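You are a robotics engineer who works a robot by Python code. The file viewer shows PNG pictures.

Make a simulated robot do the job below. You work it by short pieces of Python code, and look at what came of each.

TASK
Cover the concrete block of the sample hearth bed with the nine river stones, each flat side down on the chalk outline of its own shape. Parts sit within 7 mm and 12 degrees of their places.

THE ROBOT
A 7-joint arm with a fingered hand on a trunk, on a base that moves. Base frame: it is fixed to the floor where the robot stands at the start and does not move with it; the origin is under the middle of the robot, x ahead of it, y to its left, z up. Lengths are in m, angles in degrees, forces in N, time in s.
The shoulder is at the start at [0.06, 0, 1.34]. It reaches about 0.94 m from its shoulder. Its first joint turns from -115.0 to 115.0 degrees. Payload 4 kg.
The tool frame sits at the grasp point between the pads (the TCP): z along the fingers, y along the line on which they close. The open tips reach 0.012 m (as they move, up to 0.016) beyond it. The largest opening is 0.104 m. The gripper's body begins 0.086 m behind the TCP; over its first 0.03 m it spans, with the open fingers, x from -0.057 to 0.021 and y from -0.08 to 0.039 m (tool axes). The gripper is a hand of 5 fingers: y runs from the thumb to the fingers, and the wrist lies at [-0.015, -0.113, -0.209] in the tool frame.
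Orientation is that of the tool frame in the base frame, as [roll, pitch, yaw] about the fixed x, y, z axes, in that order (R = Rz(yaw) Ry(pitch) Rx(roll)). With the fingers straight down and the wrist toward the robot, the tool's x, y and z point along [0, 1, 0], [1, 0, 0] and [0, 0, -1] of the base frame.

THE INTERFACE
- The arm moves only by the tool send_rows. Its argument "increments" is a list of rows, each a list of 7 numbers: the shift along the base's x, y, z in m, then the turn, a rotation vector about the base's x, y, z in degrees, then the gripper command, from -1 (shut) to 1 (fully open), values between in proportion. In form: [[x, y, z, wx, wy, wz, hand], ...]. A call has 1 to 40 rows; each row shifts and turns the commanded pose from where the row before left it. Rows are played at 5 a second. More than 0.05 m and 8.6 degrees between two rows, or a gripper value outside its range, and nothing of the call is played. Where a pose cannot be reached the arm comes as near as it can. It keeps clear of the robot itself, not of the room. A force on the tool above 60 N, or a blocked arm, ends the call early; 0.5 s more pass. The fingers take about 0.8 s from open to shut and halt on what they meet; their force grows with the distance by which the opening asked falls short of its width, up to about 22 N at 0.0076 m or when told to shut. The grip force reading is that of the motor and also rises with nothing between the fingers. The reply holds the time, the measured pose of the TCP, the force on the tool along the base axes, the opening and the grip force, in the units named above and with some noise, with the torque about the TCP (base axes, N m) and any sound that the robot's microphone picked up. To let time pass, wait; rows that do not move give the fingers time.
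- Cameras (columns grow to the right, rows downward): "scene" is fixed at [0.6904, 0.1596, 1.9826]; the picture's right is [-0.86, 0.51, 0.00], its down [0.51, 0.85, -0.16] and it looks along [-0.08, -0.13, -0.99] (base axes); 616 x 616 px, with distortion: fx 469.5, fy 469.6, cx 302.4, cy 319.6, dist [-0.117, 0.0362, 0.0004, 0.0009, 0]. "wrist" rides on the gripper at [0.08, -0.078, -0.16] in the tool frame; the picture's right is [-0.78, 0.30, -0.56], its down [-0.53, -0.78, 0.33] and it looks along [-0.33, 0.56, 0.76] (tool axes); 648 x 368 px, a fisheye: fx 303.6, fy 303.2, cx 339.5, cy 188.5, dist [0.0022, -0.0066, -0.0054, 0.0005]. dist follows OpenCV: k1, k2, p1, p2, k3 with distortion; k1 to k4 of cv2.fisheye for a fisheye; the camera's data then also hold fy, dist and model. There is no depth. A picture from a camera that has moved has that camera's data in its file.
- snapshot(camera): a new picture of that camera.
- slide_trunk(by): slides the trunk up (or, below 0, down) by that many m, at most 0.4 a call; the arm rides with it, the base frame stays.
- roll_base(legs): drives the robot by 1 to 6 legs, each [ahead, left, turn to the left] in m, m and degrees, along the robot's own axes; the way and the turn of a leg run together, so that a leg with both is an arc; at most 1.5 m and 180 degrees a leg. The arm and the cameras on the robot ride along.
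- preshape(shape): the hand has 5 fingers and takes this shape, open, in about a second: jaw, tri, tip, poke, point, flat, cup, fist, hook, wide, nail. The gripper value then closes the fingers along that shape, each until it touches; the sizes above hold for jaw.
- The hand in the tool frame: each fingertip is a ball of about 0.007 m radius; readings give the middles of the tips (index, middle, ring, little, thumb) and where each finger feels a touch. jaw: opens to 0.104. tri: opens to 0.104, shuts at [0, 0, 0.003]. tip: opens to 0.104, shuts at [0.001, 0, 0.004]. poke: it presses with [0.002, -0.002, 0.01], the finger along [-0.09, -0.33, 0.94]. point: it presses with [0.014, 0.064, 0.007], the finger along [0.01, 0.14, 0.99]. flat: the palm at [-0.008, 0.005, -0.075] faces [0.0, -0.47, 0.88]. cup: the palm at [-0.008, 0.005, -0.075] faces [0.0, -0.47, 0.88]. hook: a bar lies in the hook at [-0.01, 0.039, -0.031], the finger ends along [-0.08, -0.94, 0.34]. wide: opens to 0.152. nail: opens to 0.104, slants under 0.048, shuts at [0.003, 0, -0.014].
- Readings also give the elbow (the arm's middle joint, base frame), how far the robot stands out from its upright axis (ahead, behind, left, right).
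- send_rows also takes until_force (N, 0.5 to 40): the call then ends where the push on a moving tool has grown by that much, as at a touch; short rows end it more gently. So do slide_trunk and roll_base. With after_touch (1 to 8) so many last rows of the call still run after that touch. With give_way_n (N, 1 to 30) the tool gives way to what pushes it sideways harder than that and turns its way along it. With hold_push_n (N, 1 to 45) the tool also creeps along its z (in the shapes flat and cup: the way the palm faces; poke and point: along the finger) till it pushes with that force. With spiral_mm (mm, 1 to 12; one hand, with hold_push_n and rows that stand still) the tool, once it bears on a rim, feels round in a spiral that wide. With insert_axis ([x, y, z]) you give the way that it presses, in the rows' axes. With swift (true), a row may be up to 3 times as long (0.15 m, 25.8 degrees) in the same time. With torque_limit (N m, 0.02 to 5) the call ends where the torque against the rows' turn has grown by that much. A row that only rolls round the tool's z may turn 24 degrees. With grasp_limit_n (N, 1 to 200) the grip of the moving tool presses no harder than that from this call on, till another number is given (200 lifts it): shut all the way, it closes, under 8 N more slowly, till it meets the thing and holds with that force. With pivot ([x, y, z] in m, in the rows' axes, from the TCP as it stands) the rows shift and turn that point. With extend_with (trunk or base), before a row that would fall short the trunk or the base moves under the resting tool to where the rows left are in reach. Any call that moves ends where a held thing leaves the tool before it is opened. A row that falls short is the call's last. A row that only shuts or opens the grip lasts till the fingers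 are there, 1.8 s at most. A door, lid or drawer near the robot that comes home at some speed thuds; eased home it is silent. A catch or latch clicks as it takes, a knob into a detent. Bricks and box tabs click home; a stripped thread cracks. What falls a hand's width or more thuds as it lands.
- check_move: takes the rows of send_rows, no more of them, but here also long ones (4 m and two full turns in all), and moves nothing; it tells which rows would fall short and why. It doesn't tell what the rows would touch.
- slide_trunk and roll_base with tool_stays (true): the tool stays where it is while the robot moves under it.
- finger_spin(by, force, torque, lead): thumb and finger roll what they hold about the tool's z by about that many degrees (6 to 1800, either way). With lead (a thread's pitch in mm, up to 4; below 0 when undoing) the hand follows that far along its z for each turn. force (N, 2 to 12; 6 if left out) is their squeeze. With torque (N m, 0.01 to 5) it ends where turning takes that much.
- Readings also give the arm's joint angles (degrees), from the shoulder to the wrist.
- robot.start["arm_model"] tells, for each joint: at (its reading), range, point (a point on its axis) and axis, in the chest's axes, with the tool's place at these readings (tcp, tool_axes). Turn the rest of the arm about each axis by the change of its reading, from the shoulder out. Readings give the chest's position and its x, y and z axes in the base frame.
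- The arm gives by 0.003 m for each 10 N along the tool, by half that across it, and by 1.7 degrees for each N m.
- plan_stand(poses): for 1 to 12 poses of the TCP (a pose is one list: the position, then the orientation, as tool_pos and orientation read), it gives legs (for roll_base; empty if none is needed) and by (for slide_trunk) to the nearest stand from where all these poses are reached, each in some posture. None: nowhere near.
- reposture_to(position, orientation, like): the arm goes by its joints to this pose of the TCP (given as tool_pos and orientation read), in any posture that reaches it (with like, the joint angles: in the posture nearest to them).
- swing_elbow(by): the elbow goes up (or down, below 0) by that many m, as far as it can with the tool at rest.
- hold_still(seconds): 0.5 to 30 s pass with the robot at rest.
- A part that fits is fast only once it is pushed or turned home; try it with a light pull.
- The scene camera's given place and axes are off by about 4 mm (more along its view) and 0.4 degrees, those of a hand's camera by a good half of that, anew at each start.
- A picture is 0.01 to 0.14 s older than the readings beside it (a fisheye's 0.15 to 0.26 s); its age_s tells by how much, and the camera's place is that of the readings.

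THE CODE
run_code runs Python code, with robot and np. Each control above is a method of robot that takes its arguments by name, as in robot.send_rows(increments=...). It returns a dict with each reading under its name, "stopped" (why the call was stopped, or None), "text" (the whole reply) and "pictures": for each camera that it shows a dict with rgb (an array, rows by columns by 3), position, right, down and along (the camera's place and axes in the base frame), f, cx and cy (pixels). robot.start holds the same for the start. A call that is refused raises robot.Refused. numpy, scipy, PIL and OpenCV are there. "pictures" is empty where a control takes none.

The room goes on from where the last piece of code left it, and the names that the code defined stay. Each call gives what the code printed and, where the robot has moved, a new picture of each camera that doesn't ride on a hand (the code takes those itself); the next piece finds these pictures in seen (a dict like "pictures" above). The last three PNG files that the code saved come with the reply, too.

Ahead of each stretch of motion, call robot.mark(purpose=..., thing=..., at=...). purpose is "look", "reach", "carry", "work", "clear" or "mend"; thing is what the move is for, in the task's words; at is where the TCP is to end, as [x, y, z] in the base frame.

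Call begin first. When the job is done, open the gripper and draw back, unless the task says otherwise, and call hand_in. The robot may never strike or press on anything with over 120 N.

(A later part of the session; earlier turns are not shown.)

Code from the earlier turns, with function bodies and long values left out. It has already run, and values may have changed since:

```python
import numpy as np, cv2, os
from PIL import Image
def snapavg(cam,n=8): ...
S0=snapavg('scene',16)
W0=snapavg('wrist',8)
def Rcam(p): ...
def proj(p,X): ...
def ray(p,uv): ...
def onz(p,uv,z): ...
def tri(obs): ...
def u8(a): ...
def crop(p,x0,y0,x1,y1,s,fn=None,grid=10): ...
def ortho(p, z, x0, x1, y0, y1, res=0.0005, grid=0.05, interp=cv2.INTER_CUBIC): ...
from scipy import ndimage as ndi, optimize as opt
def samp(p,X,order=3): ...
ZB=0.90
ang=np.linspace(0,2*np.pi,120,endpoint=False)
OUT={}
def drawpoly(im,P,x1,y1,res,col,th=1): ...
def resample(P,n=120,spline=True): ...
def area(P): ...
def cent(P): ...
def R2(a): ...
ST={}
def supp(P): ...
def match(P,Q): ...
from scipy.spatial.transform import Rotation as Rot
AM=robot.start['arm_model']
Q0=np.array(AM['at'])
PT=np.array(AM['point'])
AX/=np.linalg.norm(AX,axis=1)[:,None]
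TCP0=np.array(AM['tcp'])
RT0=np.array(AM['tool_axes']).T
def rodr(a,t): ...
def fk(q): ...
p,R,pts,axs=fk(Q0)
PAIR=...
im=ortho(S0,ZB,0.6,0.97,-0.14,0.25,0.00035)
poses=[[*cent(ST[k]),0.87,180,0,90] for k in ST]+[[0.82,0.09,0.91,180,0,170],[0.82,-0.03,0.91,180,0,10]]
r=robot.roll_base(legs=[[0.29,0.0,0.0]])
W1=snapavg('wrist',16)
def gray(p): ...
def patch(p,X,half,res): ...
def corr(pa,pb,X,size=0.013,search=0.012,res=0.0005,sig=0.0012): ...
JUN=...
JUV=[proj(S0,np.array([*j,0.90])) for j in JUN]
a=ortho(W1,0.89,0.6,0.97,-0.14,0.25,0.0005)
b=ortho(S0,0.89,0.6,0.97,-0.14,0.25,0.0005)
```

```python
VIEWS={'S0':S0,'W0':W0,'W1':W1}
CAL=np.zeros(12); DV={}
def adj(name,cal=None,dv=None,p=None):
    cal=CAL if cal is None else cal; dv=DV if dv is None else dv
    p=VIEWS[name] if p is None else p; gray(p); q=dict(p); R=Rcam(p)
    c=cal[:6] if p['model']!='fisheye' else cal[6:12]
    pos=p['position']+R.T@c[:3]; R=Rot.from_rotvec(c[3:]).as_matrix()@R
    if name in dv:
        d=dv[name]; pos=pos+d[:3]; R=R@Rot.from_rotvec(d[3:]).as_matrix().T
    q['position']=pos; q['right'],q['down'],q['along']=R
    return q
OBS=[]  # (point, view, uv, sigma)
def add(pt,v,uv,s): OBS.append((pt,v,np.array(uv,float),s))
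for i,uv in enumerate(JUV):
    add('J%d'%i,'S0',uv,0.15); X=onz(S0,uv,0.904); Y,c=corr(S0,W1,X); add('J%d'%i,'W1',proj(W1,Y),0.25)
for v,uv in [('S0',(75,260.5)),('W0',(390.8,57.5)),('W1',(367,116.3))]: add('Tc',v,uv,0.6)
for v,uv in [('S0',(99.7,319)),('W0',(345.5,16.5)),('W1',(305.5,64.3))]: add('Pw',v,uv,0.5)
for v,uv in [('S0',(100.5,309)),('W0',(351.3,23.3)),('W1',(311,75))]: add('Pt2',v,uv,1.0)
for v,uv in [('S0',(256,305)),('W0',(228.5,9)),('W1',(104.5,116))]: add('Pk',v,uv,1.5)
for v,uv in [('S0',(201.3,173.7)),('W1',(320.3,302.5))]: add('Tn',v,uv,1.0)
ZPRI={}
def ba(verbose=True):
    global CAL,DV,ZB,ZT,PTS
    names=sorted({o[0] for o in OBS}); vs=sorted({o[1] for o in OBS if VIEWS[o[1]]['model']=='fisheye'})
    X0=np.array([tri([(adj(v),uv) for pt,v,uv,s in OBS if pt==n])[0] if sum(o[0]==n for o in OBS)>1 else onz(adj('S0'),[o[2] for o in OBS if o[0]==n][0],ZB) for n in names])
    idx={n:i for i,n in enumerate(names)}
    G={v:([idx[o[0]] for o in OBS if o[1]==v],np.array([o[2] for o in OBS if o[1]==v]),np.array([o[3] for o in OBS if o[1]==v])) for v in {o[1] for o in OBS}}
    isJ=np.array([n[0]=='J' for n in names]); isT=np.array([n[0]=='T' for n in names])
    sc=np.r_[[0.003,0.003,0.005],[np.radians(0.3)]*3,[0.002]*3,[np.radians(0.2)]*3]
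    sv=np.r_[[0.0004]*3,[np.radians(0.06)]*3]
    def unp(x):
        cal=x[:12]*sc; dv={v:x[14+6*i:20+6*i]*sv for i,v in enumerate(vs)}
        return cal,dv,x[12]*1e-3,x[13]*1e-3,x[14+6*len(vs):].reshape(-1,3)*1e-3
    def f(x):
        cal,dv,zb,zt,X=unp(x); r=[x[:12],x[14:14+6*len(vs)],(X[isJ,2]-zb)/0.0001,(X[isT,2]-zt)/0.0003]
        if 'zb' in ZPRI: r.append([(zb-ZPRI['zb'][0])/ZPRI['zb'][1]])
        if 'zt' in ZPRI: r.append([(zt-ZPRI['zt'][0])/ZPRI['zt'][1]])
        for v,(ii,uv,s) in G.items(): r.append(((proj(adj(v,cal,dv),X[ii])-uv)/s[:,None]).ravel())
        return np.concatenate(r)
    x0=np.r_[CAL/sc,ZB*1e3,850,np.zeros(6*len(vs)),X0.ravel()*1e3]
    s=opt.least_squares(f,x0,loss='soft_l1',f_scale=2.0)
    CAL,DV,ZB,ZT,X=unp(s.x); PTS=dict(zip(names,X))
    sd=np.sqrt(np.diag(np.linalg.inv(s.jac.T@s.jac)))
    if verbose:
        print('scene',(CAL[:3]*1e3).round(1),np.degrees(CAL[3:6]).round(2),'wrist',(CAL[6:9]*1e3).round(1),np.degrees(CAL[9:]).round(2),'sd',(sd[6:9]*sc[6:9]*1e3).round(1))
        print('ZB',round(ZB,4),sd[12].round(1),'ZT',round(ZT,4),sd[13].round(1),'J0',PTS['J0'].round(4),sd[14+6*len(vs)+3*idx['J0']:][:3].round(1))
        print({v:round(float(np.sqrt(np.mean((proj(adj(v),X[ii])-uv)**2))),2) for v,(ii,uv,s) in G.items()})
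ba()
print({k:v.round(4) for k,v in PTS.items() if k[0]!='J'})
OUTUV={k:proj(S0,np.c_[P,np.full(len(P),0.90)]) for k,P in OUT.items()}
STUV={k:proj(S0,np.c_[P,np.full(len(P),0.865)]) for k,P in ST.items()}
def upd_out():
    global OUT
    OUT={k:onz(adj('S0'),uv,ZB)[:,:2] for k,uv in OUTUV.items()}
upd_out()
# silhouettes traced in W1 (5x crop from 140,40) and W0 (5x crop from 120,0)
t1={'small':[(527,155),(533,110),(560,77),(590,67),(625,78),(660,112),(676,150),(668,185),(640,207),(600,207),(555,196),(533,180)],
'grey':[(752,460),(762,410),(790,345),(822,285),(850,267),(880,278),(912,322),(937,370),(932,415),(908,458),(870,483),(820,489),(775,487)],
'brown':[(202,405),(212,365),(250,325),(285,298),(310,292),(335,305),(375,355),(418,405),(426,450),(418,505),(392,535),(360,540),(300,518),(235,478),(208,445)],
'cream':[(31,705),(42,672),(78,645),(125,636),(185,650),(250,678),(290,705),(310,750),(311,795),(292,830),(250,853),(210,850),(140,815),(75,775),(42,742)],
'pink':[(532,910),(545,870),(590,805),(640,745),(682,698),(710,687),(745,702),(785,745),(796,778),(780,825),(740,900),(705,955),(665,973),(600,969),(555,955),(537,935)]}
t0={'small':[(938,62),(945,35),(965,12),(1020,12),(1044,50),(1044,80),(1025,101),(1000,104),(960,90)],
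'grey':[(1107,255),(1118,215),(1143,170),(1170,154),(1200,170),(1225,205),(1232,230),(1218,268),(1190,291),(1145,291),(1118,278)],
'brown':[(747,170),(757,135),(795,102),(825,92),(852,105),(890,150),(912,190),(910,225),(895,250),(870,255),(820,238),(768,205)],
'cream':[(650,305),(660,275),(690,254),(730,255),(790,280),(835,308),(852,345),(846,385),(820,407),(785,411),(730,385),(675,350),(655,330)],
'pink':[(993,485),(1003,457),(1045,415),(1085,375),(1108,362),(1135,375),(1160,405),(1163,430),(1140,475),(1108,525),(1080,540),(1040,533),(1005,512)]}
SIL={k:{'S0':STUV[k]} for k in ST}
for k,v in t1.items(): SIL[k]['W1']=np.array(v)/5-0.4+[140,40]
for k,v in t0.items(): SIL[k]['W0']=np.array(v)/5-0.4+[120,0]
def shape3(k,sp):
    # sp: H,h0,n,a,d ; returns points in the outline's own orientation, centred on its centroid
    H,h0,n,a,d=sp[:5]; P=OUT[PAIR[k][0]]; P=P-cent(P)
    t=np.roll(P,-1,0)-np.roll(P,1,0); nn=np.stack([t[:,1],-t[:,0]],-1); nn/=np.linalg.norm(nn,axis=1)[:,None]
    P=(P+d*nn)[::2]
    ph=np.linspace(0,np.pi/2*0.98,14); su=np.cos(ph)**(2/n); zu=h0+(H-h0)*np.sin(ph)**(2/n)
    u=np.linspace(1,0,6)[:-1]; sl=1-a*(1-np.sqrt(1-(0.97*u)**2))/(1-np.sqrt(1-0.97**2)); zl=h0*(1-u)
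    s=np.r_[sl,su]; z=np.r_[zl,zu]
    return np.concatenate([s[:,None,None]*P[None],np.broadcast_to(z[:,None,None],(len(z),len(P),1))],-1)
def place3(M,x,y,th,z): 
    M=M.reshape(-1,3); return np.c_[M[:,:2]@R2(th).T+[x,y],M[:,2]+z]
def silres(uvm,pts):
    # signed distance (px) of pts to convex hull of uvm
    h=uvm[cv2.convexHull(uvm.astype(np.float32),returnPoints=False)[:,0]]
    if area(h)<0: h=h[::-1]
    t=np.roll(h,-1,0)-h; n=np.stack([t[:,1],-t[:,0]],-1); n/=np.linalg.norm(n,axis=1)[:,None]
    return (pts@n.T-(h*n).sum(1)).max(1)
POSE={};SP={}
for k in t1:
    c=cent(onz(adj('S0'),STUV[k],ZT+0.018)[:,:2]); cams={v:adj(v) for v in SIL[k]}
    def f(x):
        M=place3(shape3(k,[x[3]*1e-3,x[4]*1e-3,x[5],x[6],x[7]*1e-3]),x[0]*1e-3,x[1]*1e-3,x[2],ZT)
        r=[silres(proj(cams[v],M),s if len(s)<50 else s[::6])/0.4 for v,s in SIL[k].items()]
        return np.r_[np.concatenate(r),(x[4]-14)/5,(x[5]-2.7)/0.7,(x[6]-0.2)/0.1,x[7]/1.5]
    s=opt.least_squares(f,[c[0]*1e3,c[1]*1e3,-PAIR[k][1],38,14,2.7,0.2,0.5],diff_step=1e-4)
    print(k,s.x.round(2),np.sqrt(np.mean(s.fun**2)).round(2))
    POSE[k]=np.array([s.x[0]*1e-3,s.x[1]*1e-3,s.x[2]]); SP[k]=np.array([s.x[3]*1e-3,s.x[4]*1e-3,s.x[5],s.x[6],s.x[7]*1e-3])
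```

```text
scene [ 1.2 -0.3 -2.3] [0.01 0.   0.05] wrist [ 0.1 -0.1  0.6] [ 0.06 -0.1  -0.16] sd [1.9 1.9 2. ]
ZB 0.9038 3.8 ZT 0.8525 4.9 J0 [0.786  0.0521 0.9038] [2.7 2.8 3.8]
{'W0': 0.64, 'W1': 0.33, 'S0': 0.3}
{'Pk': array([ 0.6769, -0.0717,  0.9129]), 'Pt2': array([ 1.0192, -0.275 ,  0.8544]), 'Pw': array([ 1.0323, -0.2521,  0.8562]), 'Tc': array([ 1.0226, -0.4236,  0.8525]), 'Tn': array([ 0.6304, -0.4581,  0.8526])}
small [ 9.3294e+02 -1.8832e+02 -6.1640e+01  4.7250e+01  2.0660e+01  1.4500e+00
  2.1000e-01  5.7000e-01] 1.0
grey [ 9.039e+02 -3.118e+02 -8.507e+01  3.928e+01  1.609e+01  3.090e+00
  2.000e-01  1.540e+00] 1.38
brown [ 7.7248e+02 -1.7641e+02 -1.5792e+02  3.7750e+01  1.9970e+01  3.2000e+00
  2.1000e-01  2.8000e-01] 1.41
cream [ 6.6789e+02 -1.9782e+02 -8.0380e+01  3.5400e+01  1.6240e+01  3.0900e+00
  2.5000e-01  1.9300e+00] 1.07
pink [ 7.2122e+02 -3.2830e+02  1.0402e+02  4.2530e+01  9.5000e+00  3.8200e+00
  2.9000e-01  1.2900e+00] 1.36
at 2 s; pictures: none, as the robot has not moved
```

```python
from scipy.spatial import ConvexHull, cKDTree
np.set_printoptions(suppress=True,linewidth=170)
SP0=np.array([0.039,0.017,3.0,0.22,0.001])
for k in ST:
    SP[k]=SP0.copy()
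def dense(k,sp=None):
    M=shape3(k,SP[k] if sp is None else sp).reshape(-1,3); h=ConvexHull(M); E=np.unique(h.equations.round(6),axis=0)
    return M,E
def sdist(E,X): return (X@E[:,:3].T+E[:,3]).max(-1)
MOD={k:dense(k) for k in ST}
CO={k:cent(OUT[PAIR[k][0]]) for k in ST}
RB=0.0075
def contact(k,phi,e,zc,sgn):
    E=MOD[k][1]; u=sgn*np.array([np.cos(np.radians(phi)),np.sin(np.radians(phi)),0]); v=np.array([-np.sin(np.radians(phi)),np.cos(np.radians(phi)),0])
    o=v*e+[0,0,zc]; den=E[:,:3]@u; m=den>1e-3
    t=(RB-E[m,3]-E[m,:3]@o)/den[m]; i=np.argmin(t); w=np.exp(-(t-t[i])/0.0002); n=(E[m,:3]*w[:,None]).sum(0); n/=np.linalg.norm(n)
    return o+u*t[i],n,u,t[i]
def lift_needed(j,c,rad):
    E=MOD[j][1]; q=c-np.r_[CO[j],0]
    val=E[:,:3]@q+E[:,3]-rad
    if val.max()>0: return 0.
    m=E[:,2]>1e-3
    return float((-val[m]/E[m,2]).min())
K=list(ST)
CAND={}
for k in K:
    L=[]
    for phi in range(0,180,5):
        for e in np.arange(-0.008,0.0081,0.002):
            for zc in (0.024,):
                a=[contact(k,phi,e,zc,s) for s in (1,-1)]
                w=a[0][3]+a[1][3]-2*RB
                if w>0.094: continue
                ha=[np.degrees(np.arctan2(n[0]*u[1]-n[1]*u[0],n[:2]@u[:2])) for c,n,u,t in a]
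                tot=max(np.degrees(np.arccos(n@u)) for c,n,u,t in a)
                if tot>28: continue
                lf=[0 if j==k else max(lift_needed(j,c+np.r_[CO[k],0]+u*0.003,RB+0.0015) for c,n,u,t in a) for j in K]
                L.append((phi,e,zc,w,ha[0],ha[1],tot,*lf))
    CAND[k]=np.array(L); print(k,len(L))
def best(k,mask):
    C=CAND[k]; js=[7+i for i in range(9) if mask>>i&1]
    lf=C[:,js].max(1) if js else np.zeros(len(C))
    cost=(lf*1e3/4)**1.3+(np.maximum(abs(C[:,4]),abs(C[:,5]))/14)**2+(C[:,1]/0.005)**2*0.7+(np.maximum(C[:,3]-0.06,0)/0.03)**2
    i=np.argmin(cost); return cost[i],C[i],lf[i]
BT={(i,m):best(K[i],m) for m in range(512) for i in range(9) if not m>>i&1}
def solve(last=None):
    D={0:(0,[])}
    for m in range(1,512):
        D[m]=min(((D[m^(1<<i)][0]+BT[i,m^(1<<i)][0],D[m^(1<<i)][1]+[i]) for i in range(9) if m>>i&1),key=lambda t:t[0])
    if last is None: return D[511]
    m=511^(1<<last); return D[m][0]+BT[last,m][0],D[m][1]+[last]
def show(order):
    m=0
    for i in order:
        c,row,lf=BT[i,m]; print('  ',K[i],PAIR[K[i]][0],'phi',row[0],'e',round(row[1]*1e3),'w',round(row[3]*1e3),'ang',row[4:7].round(),'lift',round(lf*1e3,1),'cost',round(c,2)); m|=1<<i
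for l in range(9):
    c,o=solve(l); print(round(c,2),[PAIR[K[i]][0] for i in o], round(BT[l,511^(1<<l)][2]*1e3,1))
show(solve()[1])
```

```text
orange 170
lgrey 285
black 249
tan 168
small 261
grey 209
brown 261
pink 195
cream 197
7.96 ['D', 'E', 'H', 'I', 'F', 'A', 'B', 'C', 'G'] 0.8
8.81 ['D', 'E', 'H', 'I', 'F', 'G', 'A', 'C', 'B'] 5.8
8.53 ['D', 'E', 'H', 'I', 'F', 'G', 'A', 'B', 'C'] 0.0
11.08 ['D', 'E', 'H', 'I', 'F', 'B', 'C', 'G', 'A'] 2.8
9.3 ['G', 'F', 'D', 'A', 'H', 'I', 'C', 'B', 'E'] 15.2
11.16 ['G', 'F', 'D', 'A', 'H', 'C', 'B', 'E', 'I'] 8.6
11.12 ['G', 'F', 'C', 'D', 'A', 'B', 'E', 'I', 'H'] 14.8
9.45 ['G', 'F', 'A', 'C', 'B', 'E', 'I', 'H', 'D'] 6.5
9.44 ['D', 'E', 'H', 'I', 'A', 'B', 'C', 'G', 'F'] 15.3
   pink D phi 160.0 e 0 w 47 ang [-3.  1.  6.] lift 0.0 cost 0.05
   small E phi 150.0 e -2 w 57 ang [-1.  3.  7.] lift 0.0 cost 0.15
   brown H phi 55.0 e -2 w 75 ang [-5. -4.  9.] lift 0.0 cost 0.47
   grey I phi 140.0 e -4 w 69 ang [-12.  -8.  14.] lift 0.0 cost 1.24
   cream F phi 15.0 e 0 w 74 ang [-13. -16.  18.] lift 0.0 cost 1.57
   tan A phi 85.0 e 0 w 75 ang [-2. -3.  8.] lift 0.0 cost 0.29
   lgrey B phi 50.0 e -4 w 58 ang [  4. -14.  15.] lift 0.8 cost 1.62
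   black C phi 25.0 e 0 w 80 ang [-4.  4.  9.] lift 0.0 cost 0.5
   orange G phi 155.0 e -2 w 90 ang [10. 13. 15.] lift 0.8 cost 2.08
at 2 s; pictures: none, as the robot has not moved
```

```python
robot.mark(purpose='reach',thing='pink river stone',at=[0.721,-0.328,0.88])
r=robot.preshape(shape='tri'); print(r['text'])
Wt=snapavg('wrist',12); crop(Wt,240,100,520,368,4,'a.png',grid=20)
order=solve()[1]
im=ortho(adj('S0'),ZB,0.6,0.97,-0.14,0.25,0.00035); m=0
for n,i in enumerate(order):
    c,row,lf=BT[i,m]; m|=1<<i; k=K[i]
    ps=[contact(k,row[0],row[1],row[2],s)[0][:2]+CO[k] for s in (1,-1)]
    col=tuple(int(v) for v in np.random.RandomState(n).randint(0,255,3))
    drawpoly(im,np.array(ps),0.97,0.25,0.00035,col,2)
    for q in ps: drawpoly(im,q+RB*np.stack([np.cos(ang),np.sin(ang)],-1),0.97,0.25,0.00035,col,2)
    cv2.putText(im,str(n+1),(int((0.25-CO[k][1])/0.00035),int((0.97-CO[k][0])/0.00035)),0,1,(255,0,0),2)
Image.fromarray(im).save('b.png')
```

```text
clock: 3.4
tool_pos: [0.61, -0.324, 1.0945]
orientation: [-179.9, 0.1, 89.6]
ft_force: [0.5, -0.3, 0.5]
wrist_torque: [0.01, 0.0, 0.03]
grip_width: 0.102
grasp_force: 0.0
shape: tri
fingertips: [[0.009, 0.0581, 0.0031], [-0.009, 0.059, 0.0048], [-0.0257, -0.0062, -0.0504], [-0.0374, -0.0088, -0.0563], [-0.0001, -0.0583, 0.0021]]
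joint angles: [22.9, 53.9, -53.5, 116.2, -80.6, -68.9, 44.0]
elbow: [0.611, -0.113, 1.5472]
trunk travel left (down, up): [-0.92, 0.07]
robot x, y, heading: [0.2892, -0.0029, -0.4]
stands out: [0.403, 0.276, 0.276, 0.392]
chest position: [0.2909, -0.0014, 1.3392]
chest axes: [[1.0, -0.0048, -0.0012], [0.0048, 1.0, 0.0004], [0.0011, -0.0004, 1.0]]
at 3 s; pictures: scene, a.png, b.png
```

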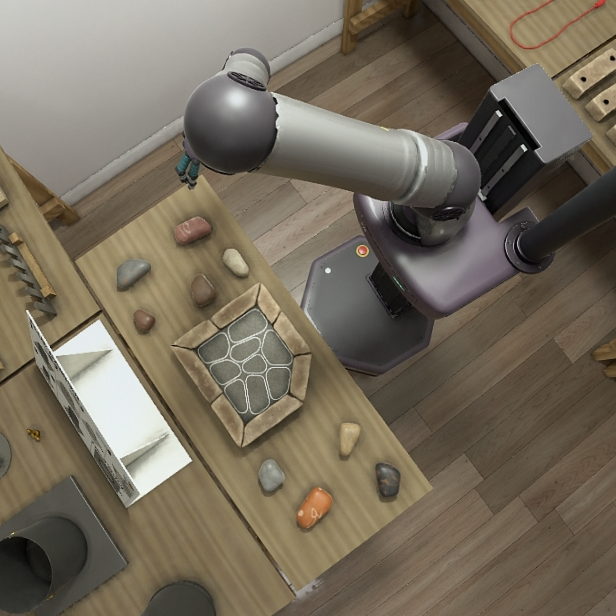

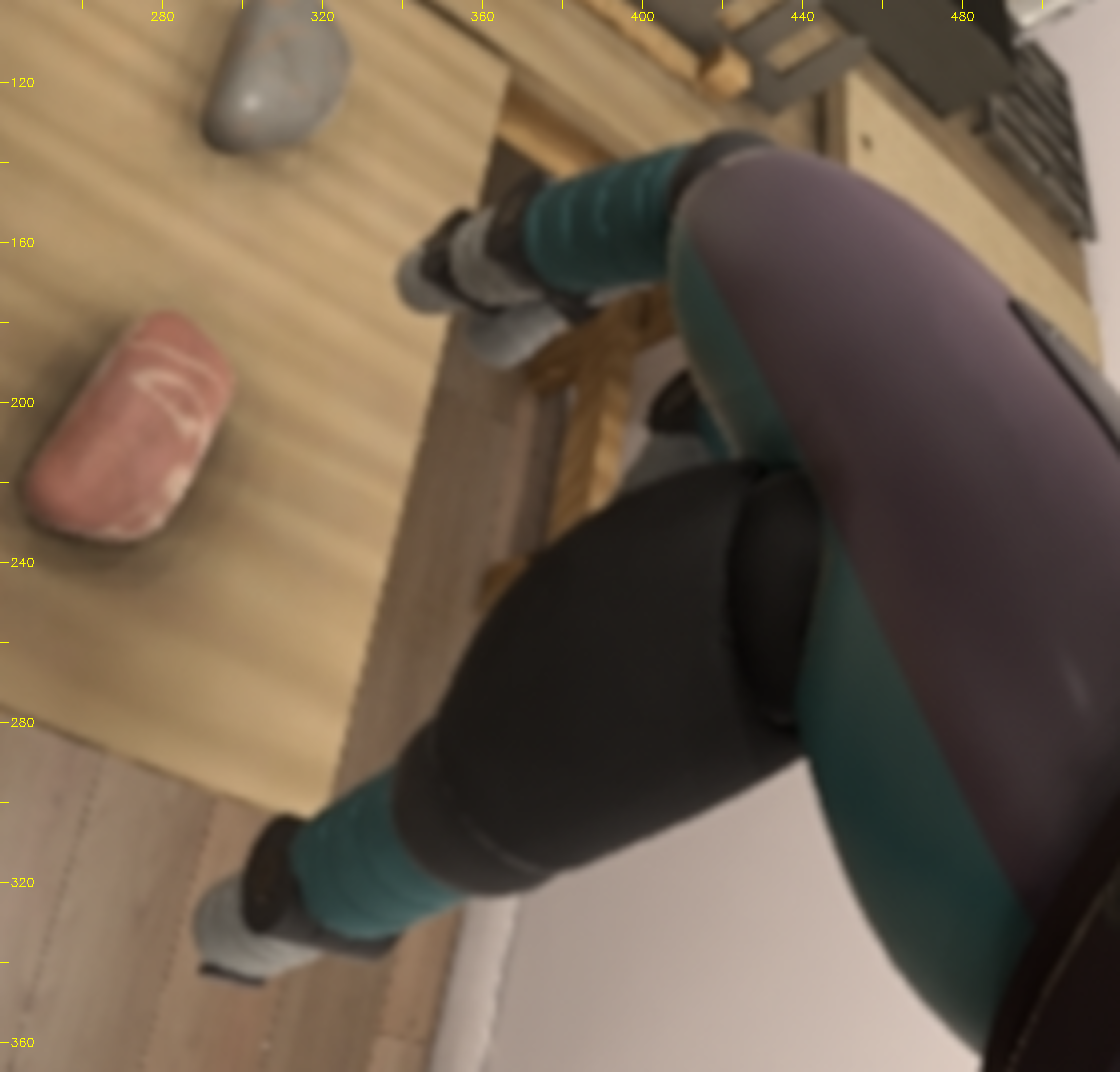

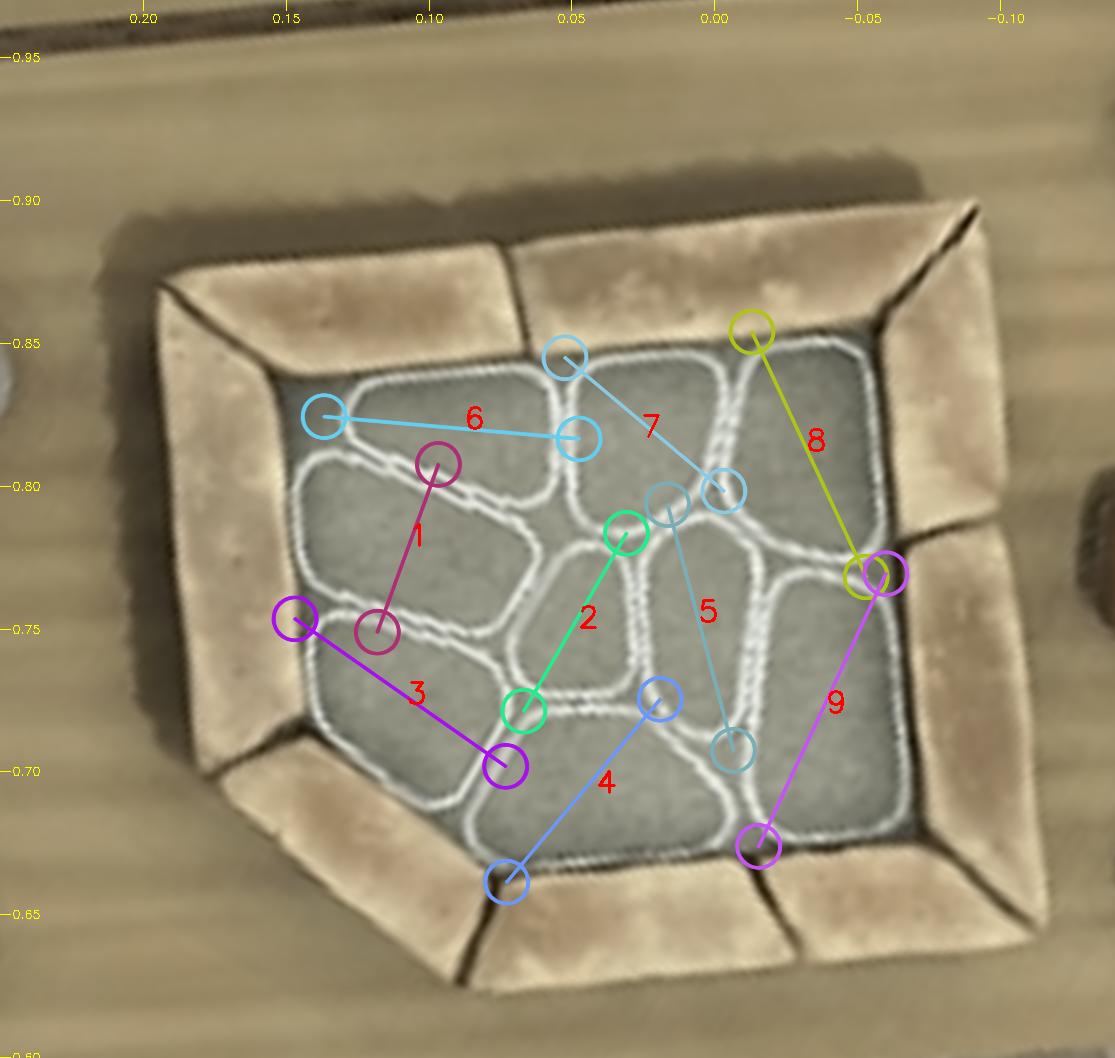

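```python
for k in ST:
    if k not in POSE:
        c=cent(onz(adj('S0'),STUV[k],ZT+0.018)[:,:2]); POSE[k]=np.array([c[0],c[1],-PAIR[k][1]])
CHEST=np.array([0.291,-0.0014,1.3392])
def Rtool(psi):
    a=np.radians(psi); y=np.array([np.cos(a),np.sin(a),0]); z=np.array([0,0,-1.]); return np.stack([np.cross(y,z),y,z],1)
def wristdist(p,psi): return np.linalg.norm(np.asarray(p)+Rtool(psi)@[-0.015,-0.1135,-0.2093]-CHEST-[0.0585,0,0])
def wrap(a): return (a+180)%360-180
def gen(k,zc=0.024,clear=0.003,rad=RB+0.0015,step=5):
    L=[]
    for phi in range(-180,180,step):
        pp=phi+POSE[k][2]
        az_p=np.degrees(np.arctan2(POSE[k][1],POSE[k][0]-0.35)); az_q=np.degrees(np.arctan2(CO[k][1],CO[k][0]-0.35))
        ph2=phi
        if abs(pp-az_p)>135 or abs(phi-az_q)>135: continue
        wd=max(wristdist([*POSE[k][:2],ZT+0.028],pp),wristdist([*CO[k],ZB+0.028],phi))
        if wd>0.76: continue
        ycost=(max(abs(pp-az_p),abs(phi-az_q))/120)**4+(max(wd-0.68,0)/0.05)
        for e in np.arange(-0.008,0.0081,0.002):
            th=contact(k,phi,e,zc,-1)
            dev=lambda c: np.degrees(np.arctan2(c[1][0]*c[2][1]-c[1][1]*c[2][0],c[1][:2]@c[2][:2]))
            if abs(dev(th))>25: continue
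            lt=[0 if j==k else lift_needed(j,th[0]+np.r_[CO[k],0]+th[2]*clear,rad) for j in K]
            for mode,offs in ((2,(0,)),(3,(-0.009,0.009))):
                fs=[contact(k,phi,e+o,zc,1) for o in offs]
                w=max(f[3] for f in fs)+th[3]-2*RB
                ds=[dev(f) for f in fs]
                if w>0.094 or abs(np.mean(ds))>25 or max(np.abs(ds))>42: continue
                lf=[0 if j==k else max([lt[n]]+[lift_needed(j,f[0]+np.r_[CO[k],0]+f[2]*clear,rad) for f in fs]) for n,j in enumerate(K)]
                q=(max(abs(dev(th)),abs(np.mean(ds)))/14)**2+(max(np.abs(ds))/35)**4+(e/0.005)**2*(0.7 if mode==2 else 0.4)+(max(w-0.06,0)/0.03)**2+(1.0 if mode==2 else 0)+ycost
                L.append((phi,e,zc,w,dev(th),ds[0],ds[-1],*lf,mode,q,wd))
    return np.array(L)
CAND={k:gen(k) for k in K}
def best(k,mask):
    C=CAND[k]; js=[7+i for i in range(9) if mask>>i&1]
    lf=C[:,js].max(1) if js else np.zeros(len(C))
    cost=(lf*1e3/4)**1.3+C[:,17]
    i=np.argmin(cost); return cost[i],C[i],lf[i]
BT={(i,m):best(K[i],m) for m in range(512) for i in range(9) if not m>>i&1}
def show(order,m=0):
    for i in order:
        c,row,lf=BT[i,m]; print('  ',K[i],PAIR[K[i]][0],'mode',row[16],'pick',round(row[0]+POSE[K[i]][2]),'place',row[0],'e',round(row[1]*1e3),'w',round(row[3]*1e3),'ang',row[4:7].round(),'lift',round(lf*1e3,1),'cost',round(c,2),'wd',round(row[18],3)); m|=1<<i
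def plot(order,fn,m=0):
    im=ortho(adj('S0'),ZB,0.62,0.92,-0.12,0.20,0.00035)
    for n,i in enumerate(order):
        c,row,lf=BT[i,m]; m|=1<<i; k=K[i]
        th=contact(k,row[0],row[1],row[2],-1)[0][:2]+CO[k]
        col=tuple(int(v) for v in np.random.RandomState(n).randint(0,255,3))
        for o in ((0,) if row[16]==2 else (-0.009,0.009)):
            f=contact(k,row[0],row[1]+o,row[2],1)[0][:2]+CO[k]
            drawpoly(im,np.array([th,f]),0.92,0.20,0.00035,col,2)
            for q in (th,f): drawpoly(im,q+RB*np.stack([np.cos(ang),np.sin(ang)],-1),0.92,0.20,0.00035,col,2)
        cv2.putText(im,str(n+1),(int((0.20-CO[k][1])/0.00035),int((0.92-CO[k][0])/0.00035)),0,1,(255,0,0),2)
    Image.fromarray(im).save(fn)
sols=sorted([solve(l) for l in range(9)])
for c,o in sols: print(round(c,2),[PAIR[K[i]][0] for i in o], round(BT[o[-1],511^(1<<o[-1])][2]*1e3,1))
for n in range(3): show(sols[n][1]); print(); plot(sols[n][1],'p%d.png'%n)
```

```text
14.06 ['G', 'F', 'D', 'H', 'I', 'A', 'C', 'B', 'E'] 15.2
14.31 ['E', 'D', 'H', 'I', 'F', 'A', 'G', 'C', 'B'] 5.8
14.56 ['G', 'F', 'A', 'C', 'B', 'E', 'I', 'H', 'D'] 6.5
14.78 ['E', 'G', 'F', 'I', 'B', 'H', 'A', 'D', 'C'] 1.0
15.07 ['H', 'I', 'E', 'F', 'B', 'A', 'C', 'D', 'G'] 0.8
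15.58 ['E', 'D', 'H', 'I', 'A', 'C', 'B', 'G', 'F'] 15.3
15.74 ['D', 'A', 'G', 'F', 'C', 'B', 'E', 'I', 'H'] 14.8
17.09 ['D', 'A', 'G', 'F', 'H', 'C', 'B', 'E', 'I'] 8.6
17.3 ['E', 'D', 'H', 'I', 'F', 'B', 'G', 'C', 'A'] 2.8
   orange G mode 3.0 pick 110 place 90.0 e 0 w 54 ang [-5.  7.  6.] lift 0.0 cost 0.62 wd 0.636
   cream F mode 3.0 pick -80 place 0.0 e -2 w 75 ang [  2.  26. -21.] lift 0.0 cost 0.71 wd 0.388
   pink D mode 3.0 pick 84 place -20.0 e 0 w 48 ang [-3.  1.  0.] lift 0.0 cost 1.24 wd 0.63
   brown H mode 3.0 pick -73 place 85.0 e -4 w 71 ang [ -6.  -5. -16.] lift 0.0 cost 1.15 wd 0.456
   grey I mode 3.0 pick -80 place 5.0 e 0 w 55 ang [-0.  8. -0.] lift 0.0 cost 0.12 wd 0.611
   tan A mode 3.0 pick 43 place 80.0 e 0 w 73 ang [ -7.  27. -19.] lift 0.0 cost 0.93 wd 0.507
   black C mode 3.0 pick -13 place -80.0 e -4 w 56 ang [5. 5. 5.] lift 0.0 cost 0.57 wd 0.533
   lgrey B mode 3.0 pick 77 place -15.0 e -2 w 68 ang [-11.  -1. -19.] lift 0.0 cost 0.86 wd 0.575
   small E mode 2.0 pick -97 place -35.0 e 0 w 56 ang [-5. 14. 14.] lift 15.2 cost 7.86 wd 0.637

   small E mode 3.0 pick -7 place 55.0 e 4 w 44 ang [ 1. -3. -5.] lift 0.0 cost 0.37 wd 0.564
   pink D mode 3.0 pick 84 place -20.0 e 0 w 48 ang [-3.  1.  0.] lift 0.0 cost 1.24 wd 0.63
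   brown H mode 3.0 pick -83 place 75.0 e -4 w 74 ang [  2.   0. -22.] lift 0.0 cost 1.29 wd 0.471
   grey I mode 3.0 pick -130 place -45.0 e 2 w 70 ang [-16.  -3. -21.] lift 0.0 cost 2.43 wd 0.698
   cream F mode 3.0 pick -65 place 15.0 e 0 w 75 ang [-16.   3. -27.] lift 0.0 cost 1.96 wd 0.372
   tan A mode 3.0 pick 43 place 80.0 e 0 w 73 ang [ -7.  27. -19.] lift 0.0 cost 0.93 wd 0.507
   orange G mode 3.0 pick 20 place 0.0 e 2 w 93 ang [  1.  14. -15.] lift 0.0 cost 1.34 wd 0.551
   black C mode 3.0 pick -13 place -80.0 e -4 w 56 ang [5. 5. 5.] lift 0.0 cost 0.57 wd 0.533
   lgrey B mode 2.0 pick 47 place -45.0 e 0 w 70 ang [17. -3. -3.] lift 5.8 cost 4.18 wd 0.535

   orange G mode 3.0 pick 110 place 90.0 e 0 w 54 ang [-5.  7.  6.] lift 0.0 cost 0.62 wd 0.636
   cream F mode 3.0 pick -80 place 0.0 e -2 w 75 ang [  2.  26. -21.] lift 0.0 cost 0.71 wd 0.388
   tan A mode 3.0 pick 48 place 85.0 e -2 w 73 ang [ -4.  28. -27.] lift 0.0 cost 0.9 wd 0.516
   black C mode 3.0 pick -13 place -80.0 e -4 w 56 ang [5. 5. 5.] lift 0.0 cost 0.57 wd 0.533
   lgrey B mode 3.0 pick 77 place -15.0 e -2 w 68 ang [-11.  -1. -19.] lift 0.0 cost 0.86 wd 0.575
   small E mode 3.0 pick -32 place 30.0 e 0 w 51 ang [  0.  -5. -28.] lift 0.0 cost 1.84 wd 0.558
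   grey I mode 3.0 pick -15 place 70.0 e 0 w 84 ang [10. 12. 10.] lift 0.0 cost 1.35 wd 0.586
   brown H mode 3.0 pick -13 place 145.0 e 2 w 55 ang [-9.  4.  3.] lift 0.0 cost 1.82 wd 0.519
   pink D mode 2.0 pick 24 place -80.0 e -2 w 80 ang [-13. -20. -20.] lift 6.5 cost 5.88 wd 0.536
at 3 s; pictures: p0.png, p1.png, p2.png
```

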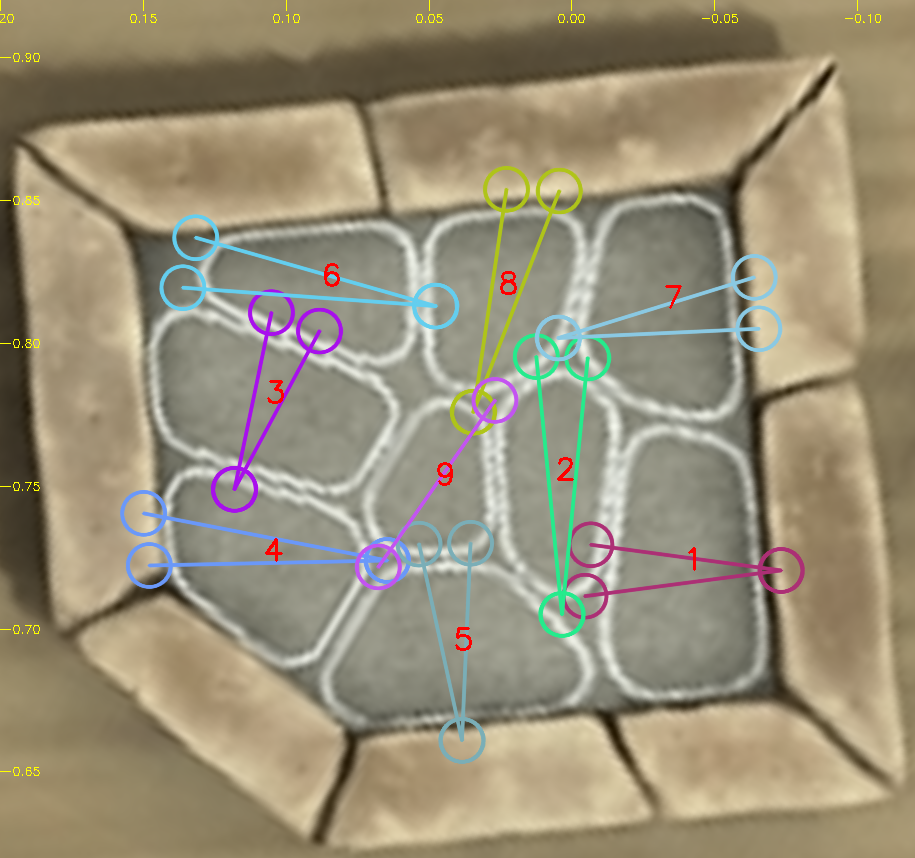

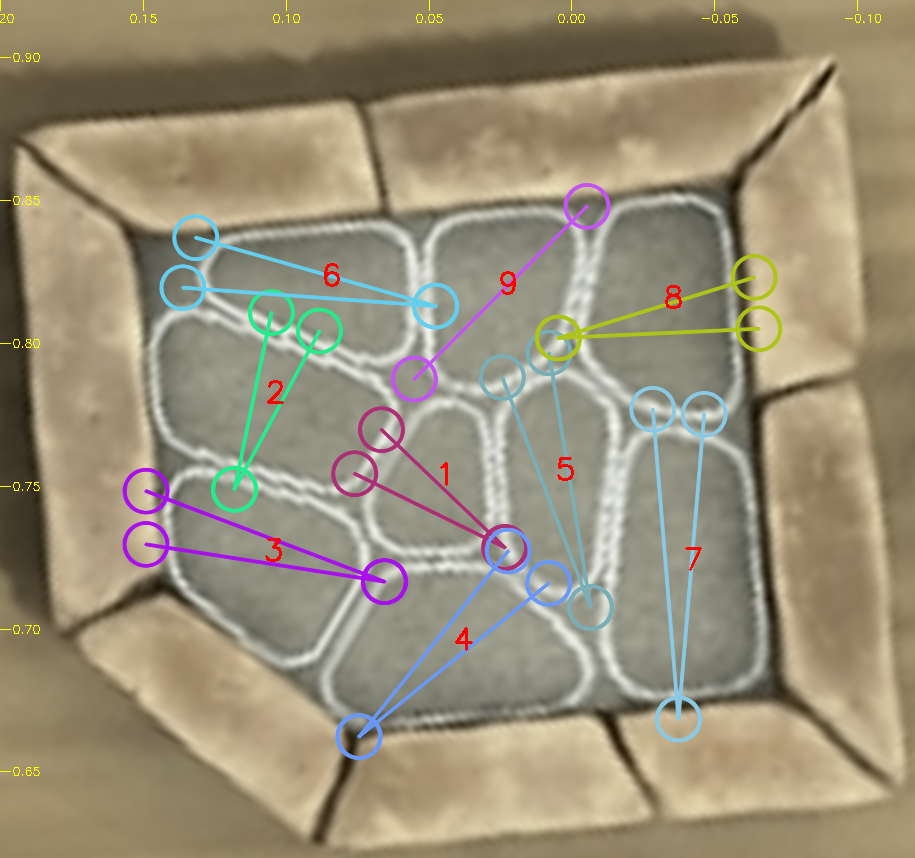

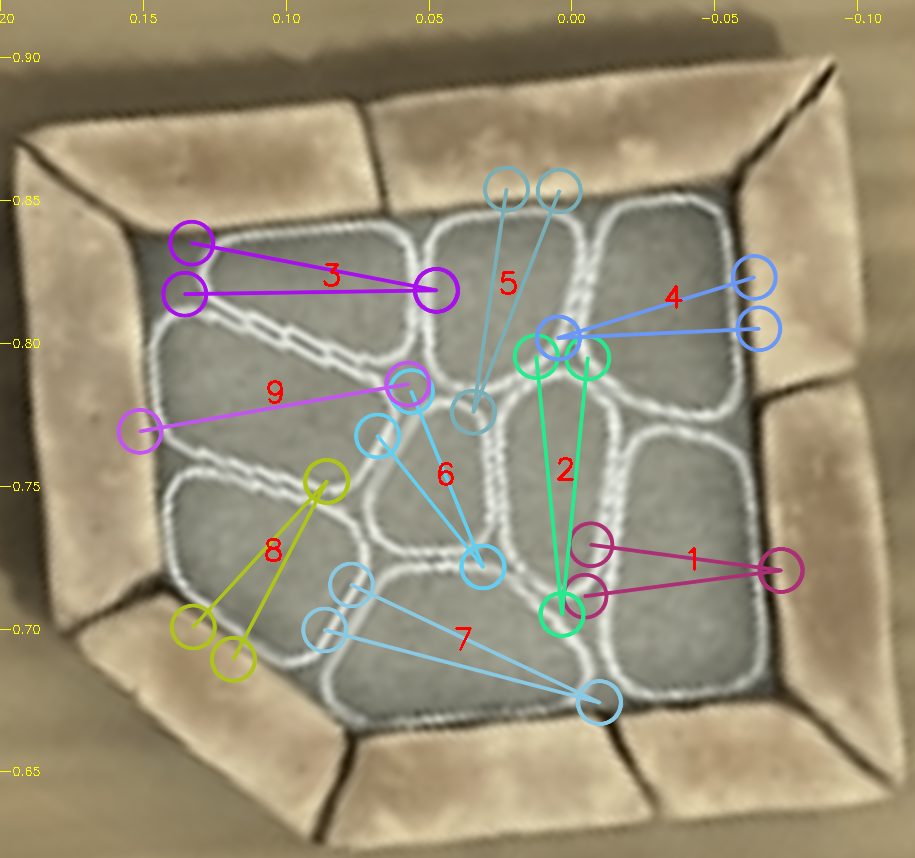

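```python
LAST=r
def pose_of(r): return np.array(r['tool_pos']),Rot.from_euler('xyz',r['orientation'],degrees=True).as_matrix()
def psi_of(R): return np.degrees(np.arctan2(R[1,1],R[0,1]))
def gval(w): return float(np.clip(w/0.052-1,-1,1))
GRIP=1.0
def path_rows(way,psi1,g1=None,vmax=0.04,wmax=7.5,turn=(0.0,1.0),gwin=(0.0,0.7),start=None,g0=None,blend=0.03,nmin=3,fix_tilt=True):
    """smooth rows from the present pose through the way points; the yaw goes to psi1 (not wrapped)"""
    p0,R0=pose_of(LAST) if start is None else start
    g0=GRIP if g0 is None else g0; g1=g0 if g1 is None else g1
    W=np.vstack([p0]+[np.array(w,float) for w in way])
    s=np.r_[0,np.cumsum(np.linalg.norm(np.diff(W,axis=0),axis=1))]; L=max(s[-1],1e-6)
    t=np.linspace(0,L,400); P=np.stack([np.interp(t,s,W[:,i]) for i in range(3)],-1)
    if len(W)>2:
        n=399; ext=np.vstack([2*P[0]-P[n:0:-1],P,2*P[-1]-P[-2::-1]])
        P=ndi.gaussian_filter1d(ext,max(blend/2/L*399,0.1),axis=0)[n:n+400]
    u=t/L; sm=lambda x:(lambda y:y*y*(3-2*y))(np.clip(x,0,1))
    ps0=psi_of(R0); dps=psi1-ps0
    f=sm((u-turn[0])/(turn[1]-turn[0]))*0.5+0.5*np.clip((u-turn[0])/(turn[1]-turn[0]),0,1)
    c=np.r_[0,np.cumsum(np.maximum(np.linalg.norm(np.diff(P,axis=0),axis=1)/vmax,np.abs(np.diff(f))*abs(dps)/wmax))]
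    N=max(int(np.ceil(c[-1]))+2,nmin)
    v=np.minimum(1,np.minimum((np.arange(N)+1)/2.5,(N-np.arange(N))/3.0)); 
    while v.sum()<c[-1]:
        N+=1; v=np.minimum(1,np.minimum((np.arange(N)+1)/2.5,(N-np.arange(N))/3.0))
    cc=np.cumsum(v)/v.sum()*c[-1]
    tilt=Rot.from_matrix(Rtool(ps0)@R0.T).as_rotvec()*(1 if fix_tilt else 0)
    rows=[];pp=p0;Rp=R0
    for i,ci in enumerate(cc):
        ui=np.interp(ci,c,u) if c[-1]>0 else (i+1)/N
        p=np.array([np.interp(ui,u,P[:,j]) for j in range(3)]); fi=np.interp(ui,u,f)
        Ri=Rot.from_euler('z',dps*fi,degrees=True).as_matrix()@Rot.from_rotvec(tilt*(i+1)/N).as_matrix()@R0
        g=g0+(g1-g0)*np.clip((ui-gwin[0])/(gwin[1]-gwin[0]),0,1)
        rows.append([*map(float,p-pp),*map(float,np.degrees(Rot.from_matrix(Ri@Rp.T).as_rotvec())),float(g)]); pp=p;Rp=Ri
    return rows
def brief(r):
    keys=['clock','tool_pos','orientation','ft_force','wrist_torque','grip_width','grasp_force','fingertips','joint angles']
    print('stopped:',r['stopped']); 
    print('\n'.join(l for l in r['text'].split('\n') if not l.startswith(('chest','stands','robot x','shape','elbow'))))
def send(rows,**kw):
    global LAST,GRIP
    r=robot.send_rows(increments=rows,**kw); LAST=r; GRIP=rows[-1][6]; brief(r); return r
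def still(g,n=1): return [[0,0,0,0,0,0,float(g)]]*n
def grasp_xy(k,phi,e,pose,zc=0.024,mode=3):
    th=contact(k,phi,e,zc,-1); fs=[contact(k,phi,e+o,zc,1) for o in ((0,) if mode==2 else (-0.009,0.009))]
    tf=np.mean([f[3] for f in fs]); u=fs[0][2][:2]; v=np.array([-u[1],u[0]])
    c=v*e+u*(tf-th[3])/2
    return pose[:2]+R2(pose[2])@c, phi+pose[2], max(f[3] for f in fs)+th[3]-2*RB
xy,psi,w=grasp_xy('pink',-20,0,POSE['pink']); print(xy,psi,w)
rows=path_rows([[xy[0],xy[1],0.985],[xy[0],xy[1],0.94]],psi,gval(w+0.026),turn=(0,0.85))
print(len(rows)); print(robot.check_move(increments=rows)['text'])
```

```text
[ 0.72113216 -0.32912036] 84.0238663455614 0.047535095164819116
15
every row is in reach
fingertips at the last pose, as now bent (base frame): [[0.718, -0.27, 0.937], [0.736, -0.271, 0.936], [0.746, -0.339, 0.99], [0.757, -0.342, 0.996], [0.715, -0.388, 0.938]]
at 3 s; pictures: scene
```

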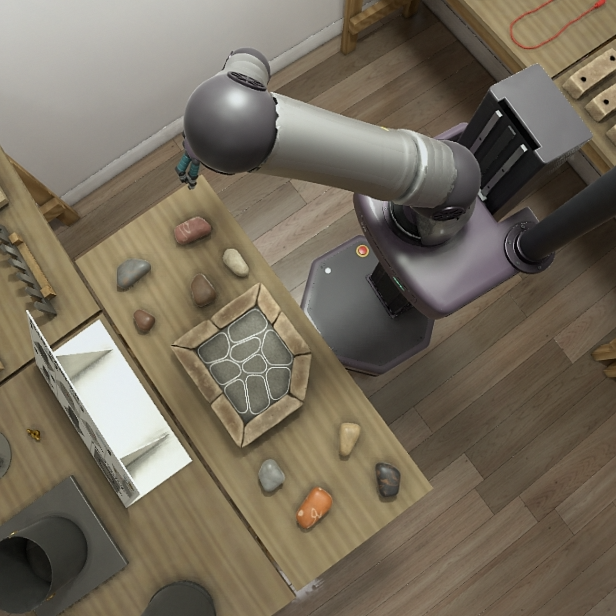

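```python
robot.mark(purpose='reach',thing='pink river stone',at=[float(xy[0]),float(xy[1]),0.88])
r=send(rows)
def look(name,n=12,fn='a.png'):
    robot.snapshot(camera='wrist'); robot.snapshot(camera='wrist')
    VIEWS[name]=snapavg('wrist',n); VIEWS[name]['tool']=pose_of(LAST); VIEWS[name]['tips']=np.array(LAST['fingertips'])
    if fn: crop(VIEWS[name],0,0,648,368,2,fn,grid=20)
look('W2')
print(VIEWS['W2']['position'],VIEWS['W2']['age_s'])
```

```text
stopped: None
clock: 7.7
tool_pos: [0.7201, -0.3286, 0.9402]
orientation: [180.0, -0.2, 174.0]
ft_force: [0.4, 0.9, 1.1]
wrist_torque: [0.01, 0.01, 0.0]
grip_width: 0.0748
grasp_force: 0.1
fingertips: [[0.0091, 0.0426, 0.0044], [-0.009, 0.044, 0.0039], [-0.0254, -0.0064, -0.0547], [-0.0359, -0.0075, -0.0618], [-0.0004, -0.0452, 0.0026]]
joint angles: [28.9, 86.6, -42.8, 59.1, -110.3, -88.6, 16.1]
joints allow a turn about the tool's z of: [320.0, -210.0]
trunk travel left (down, up): [-0.92, 0.07]
[ 0.6333 -0.3975  1.1015] 0.185
at 8 s; pictures: scene, a.png
```

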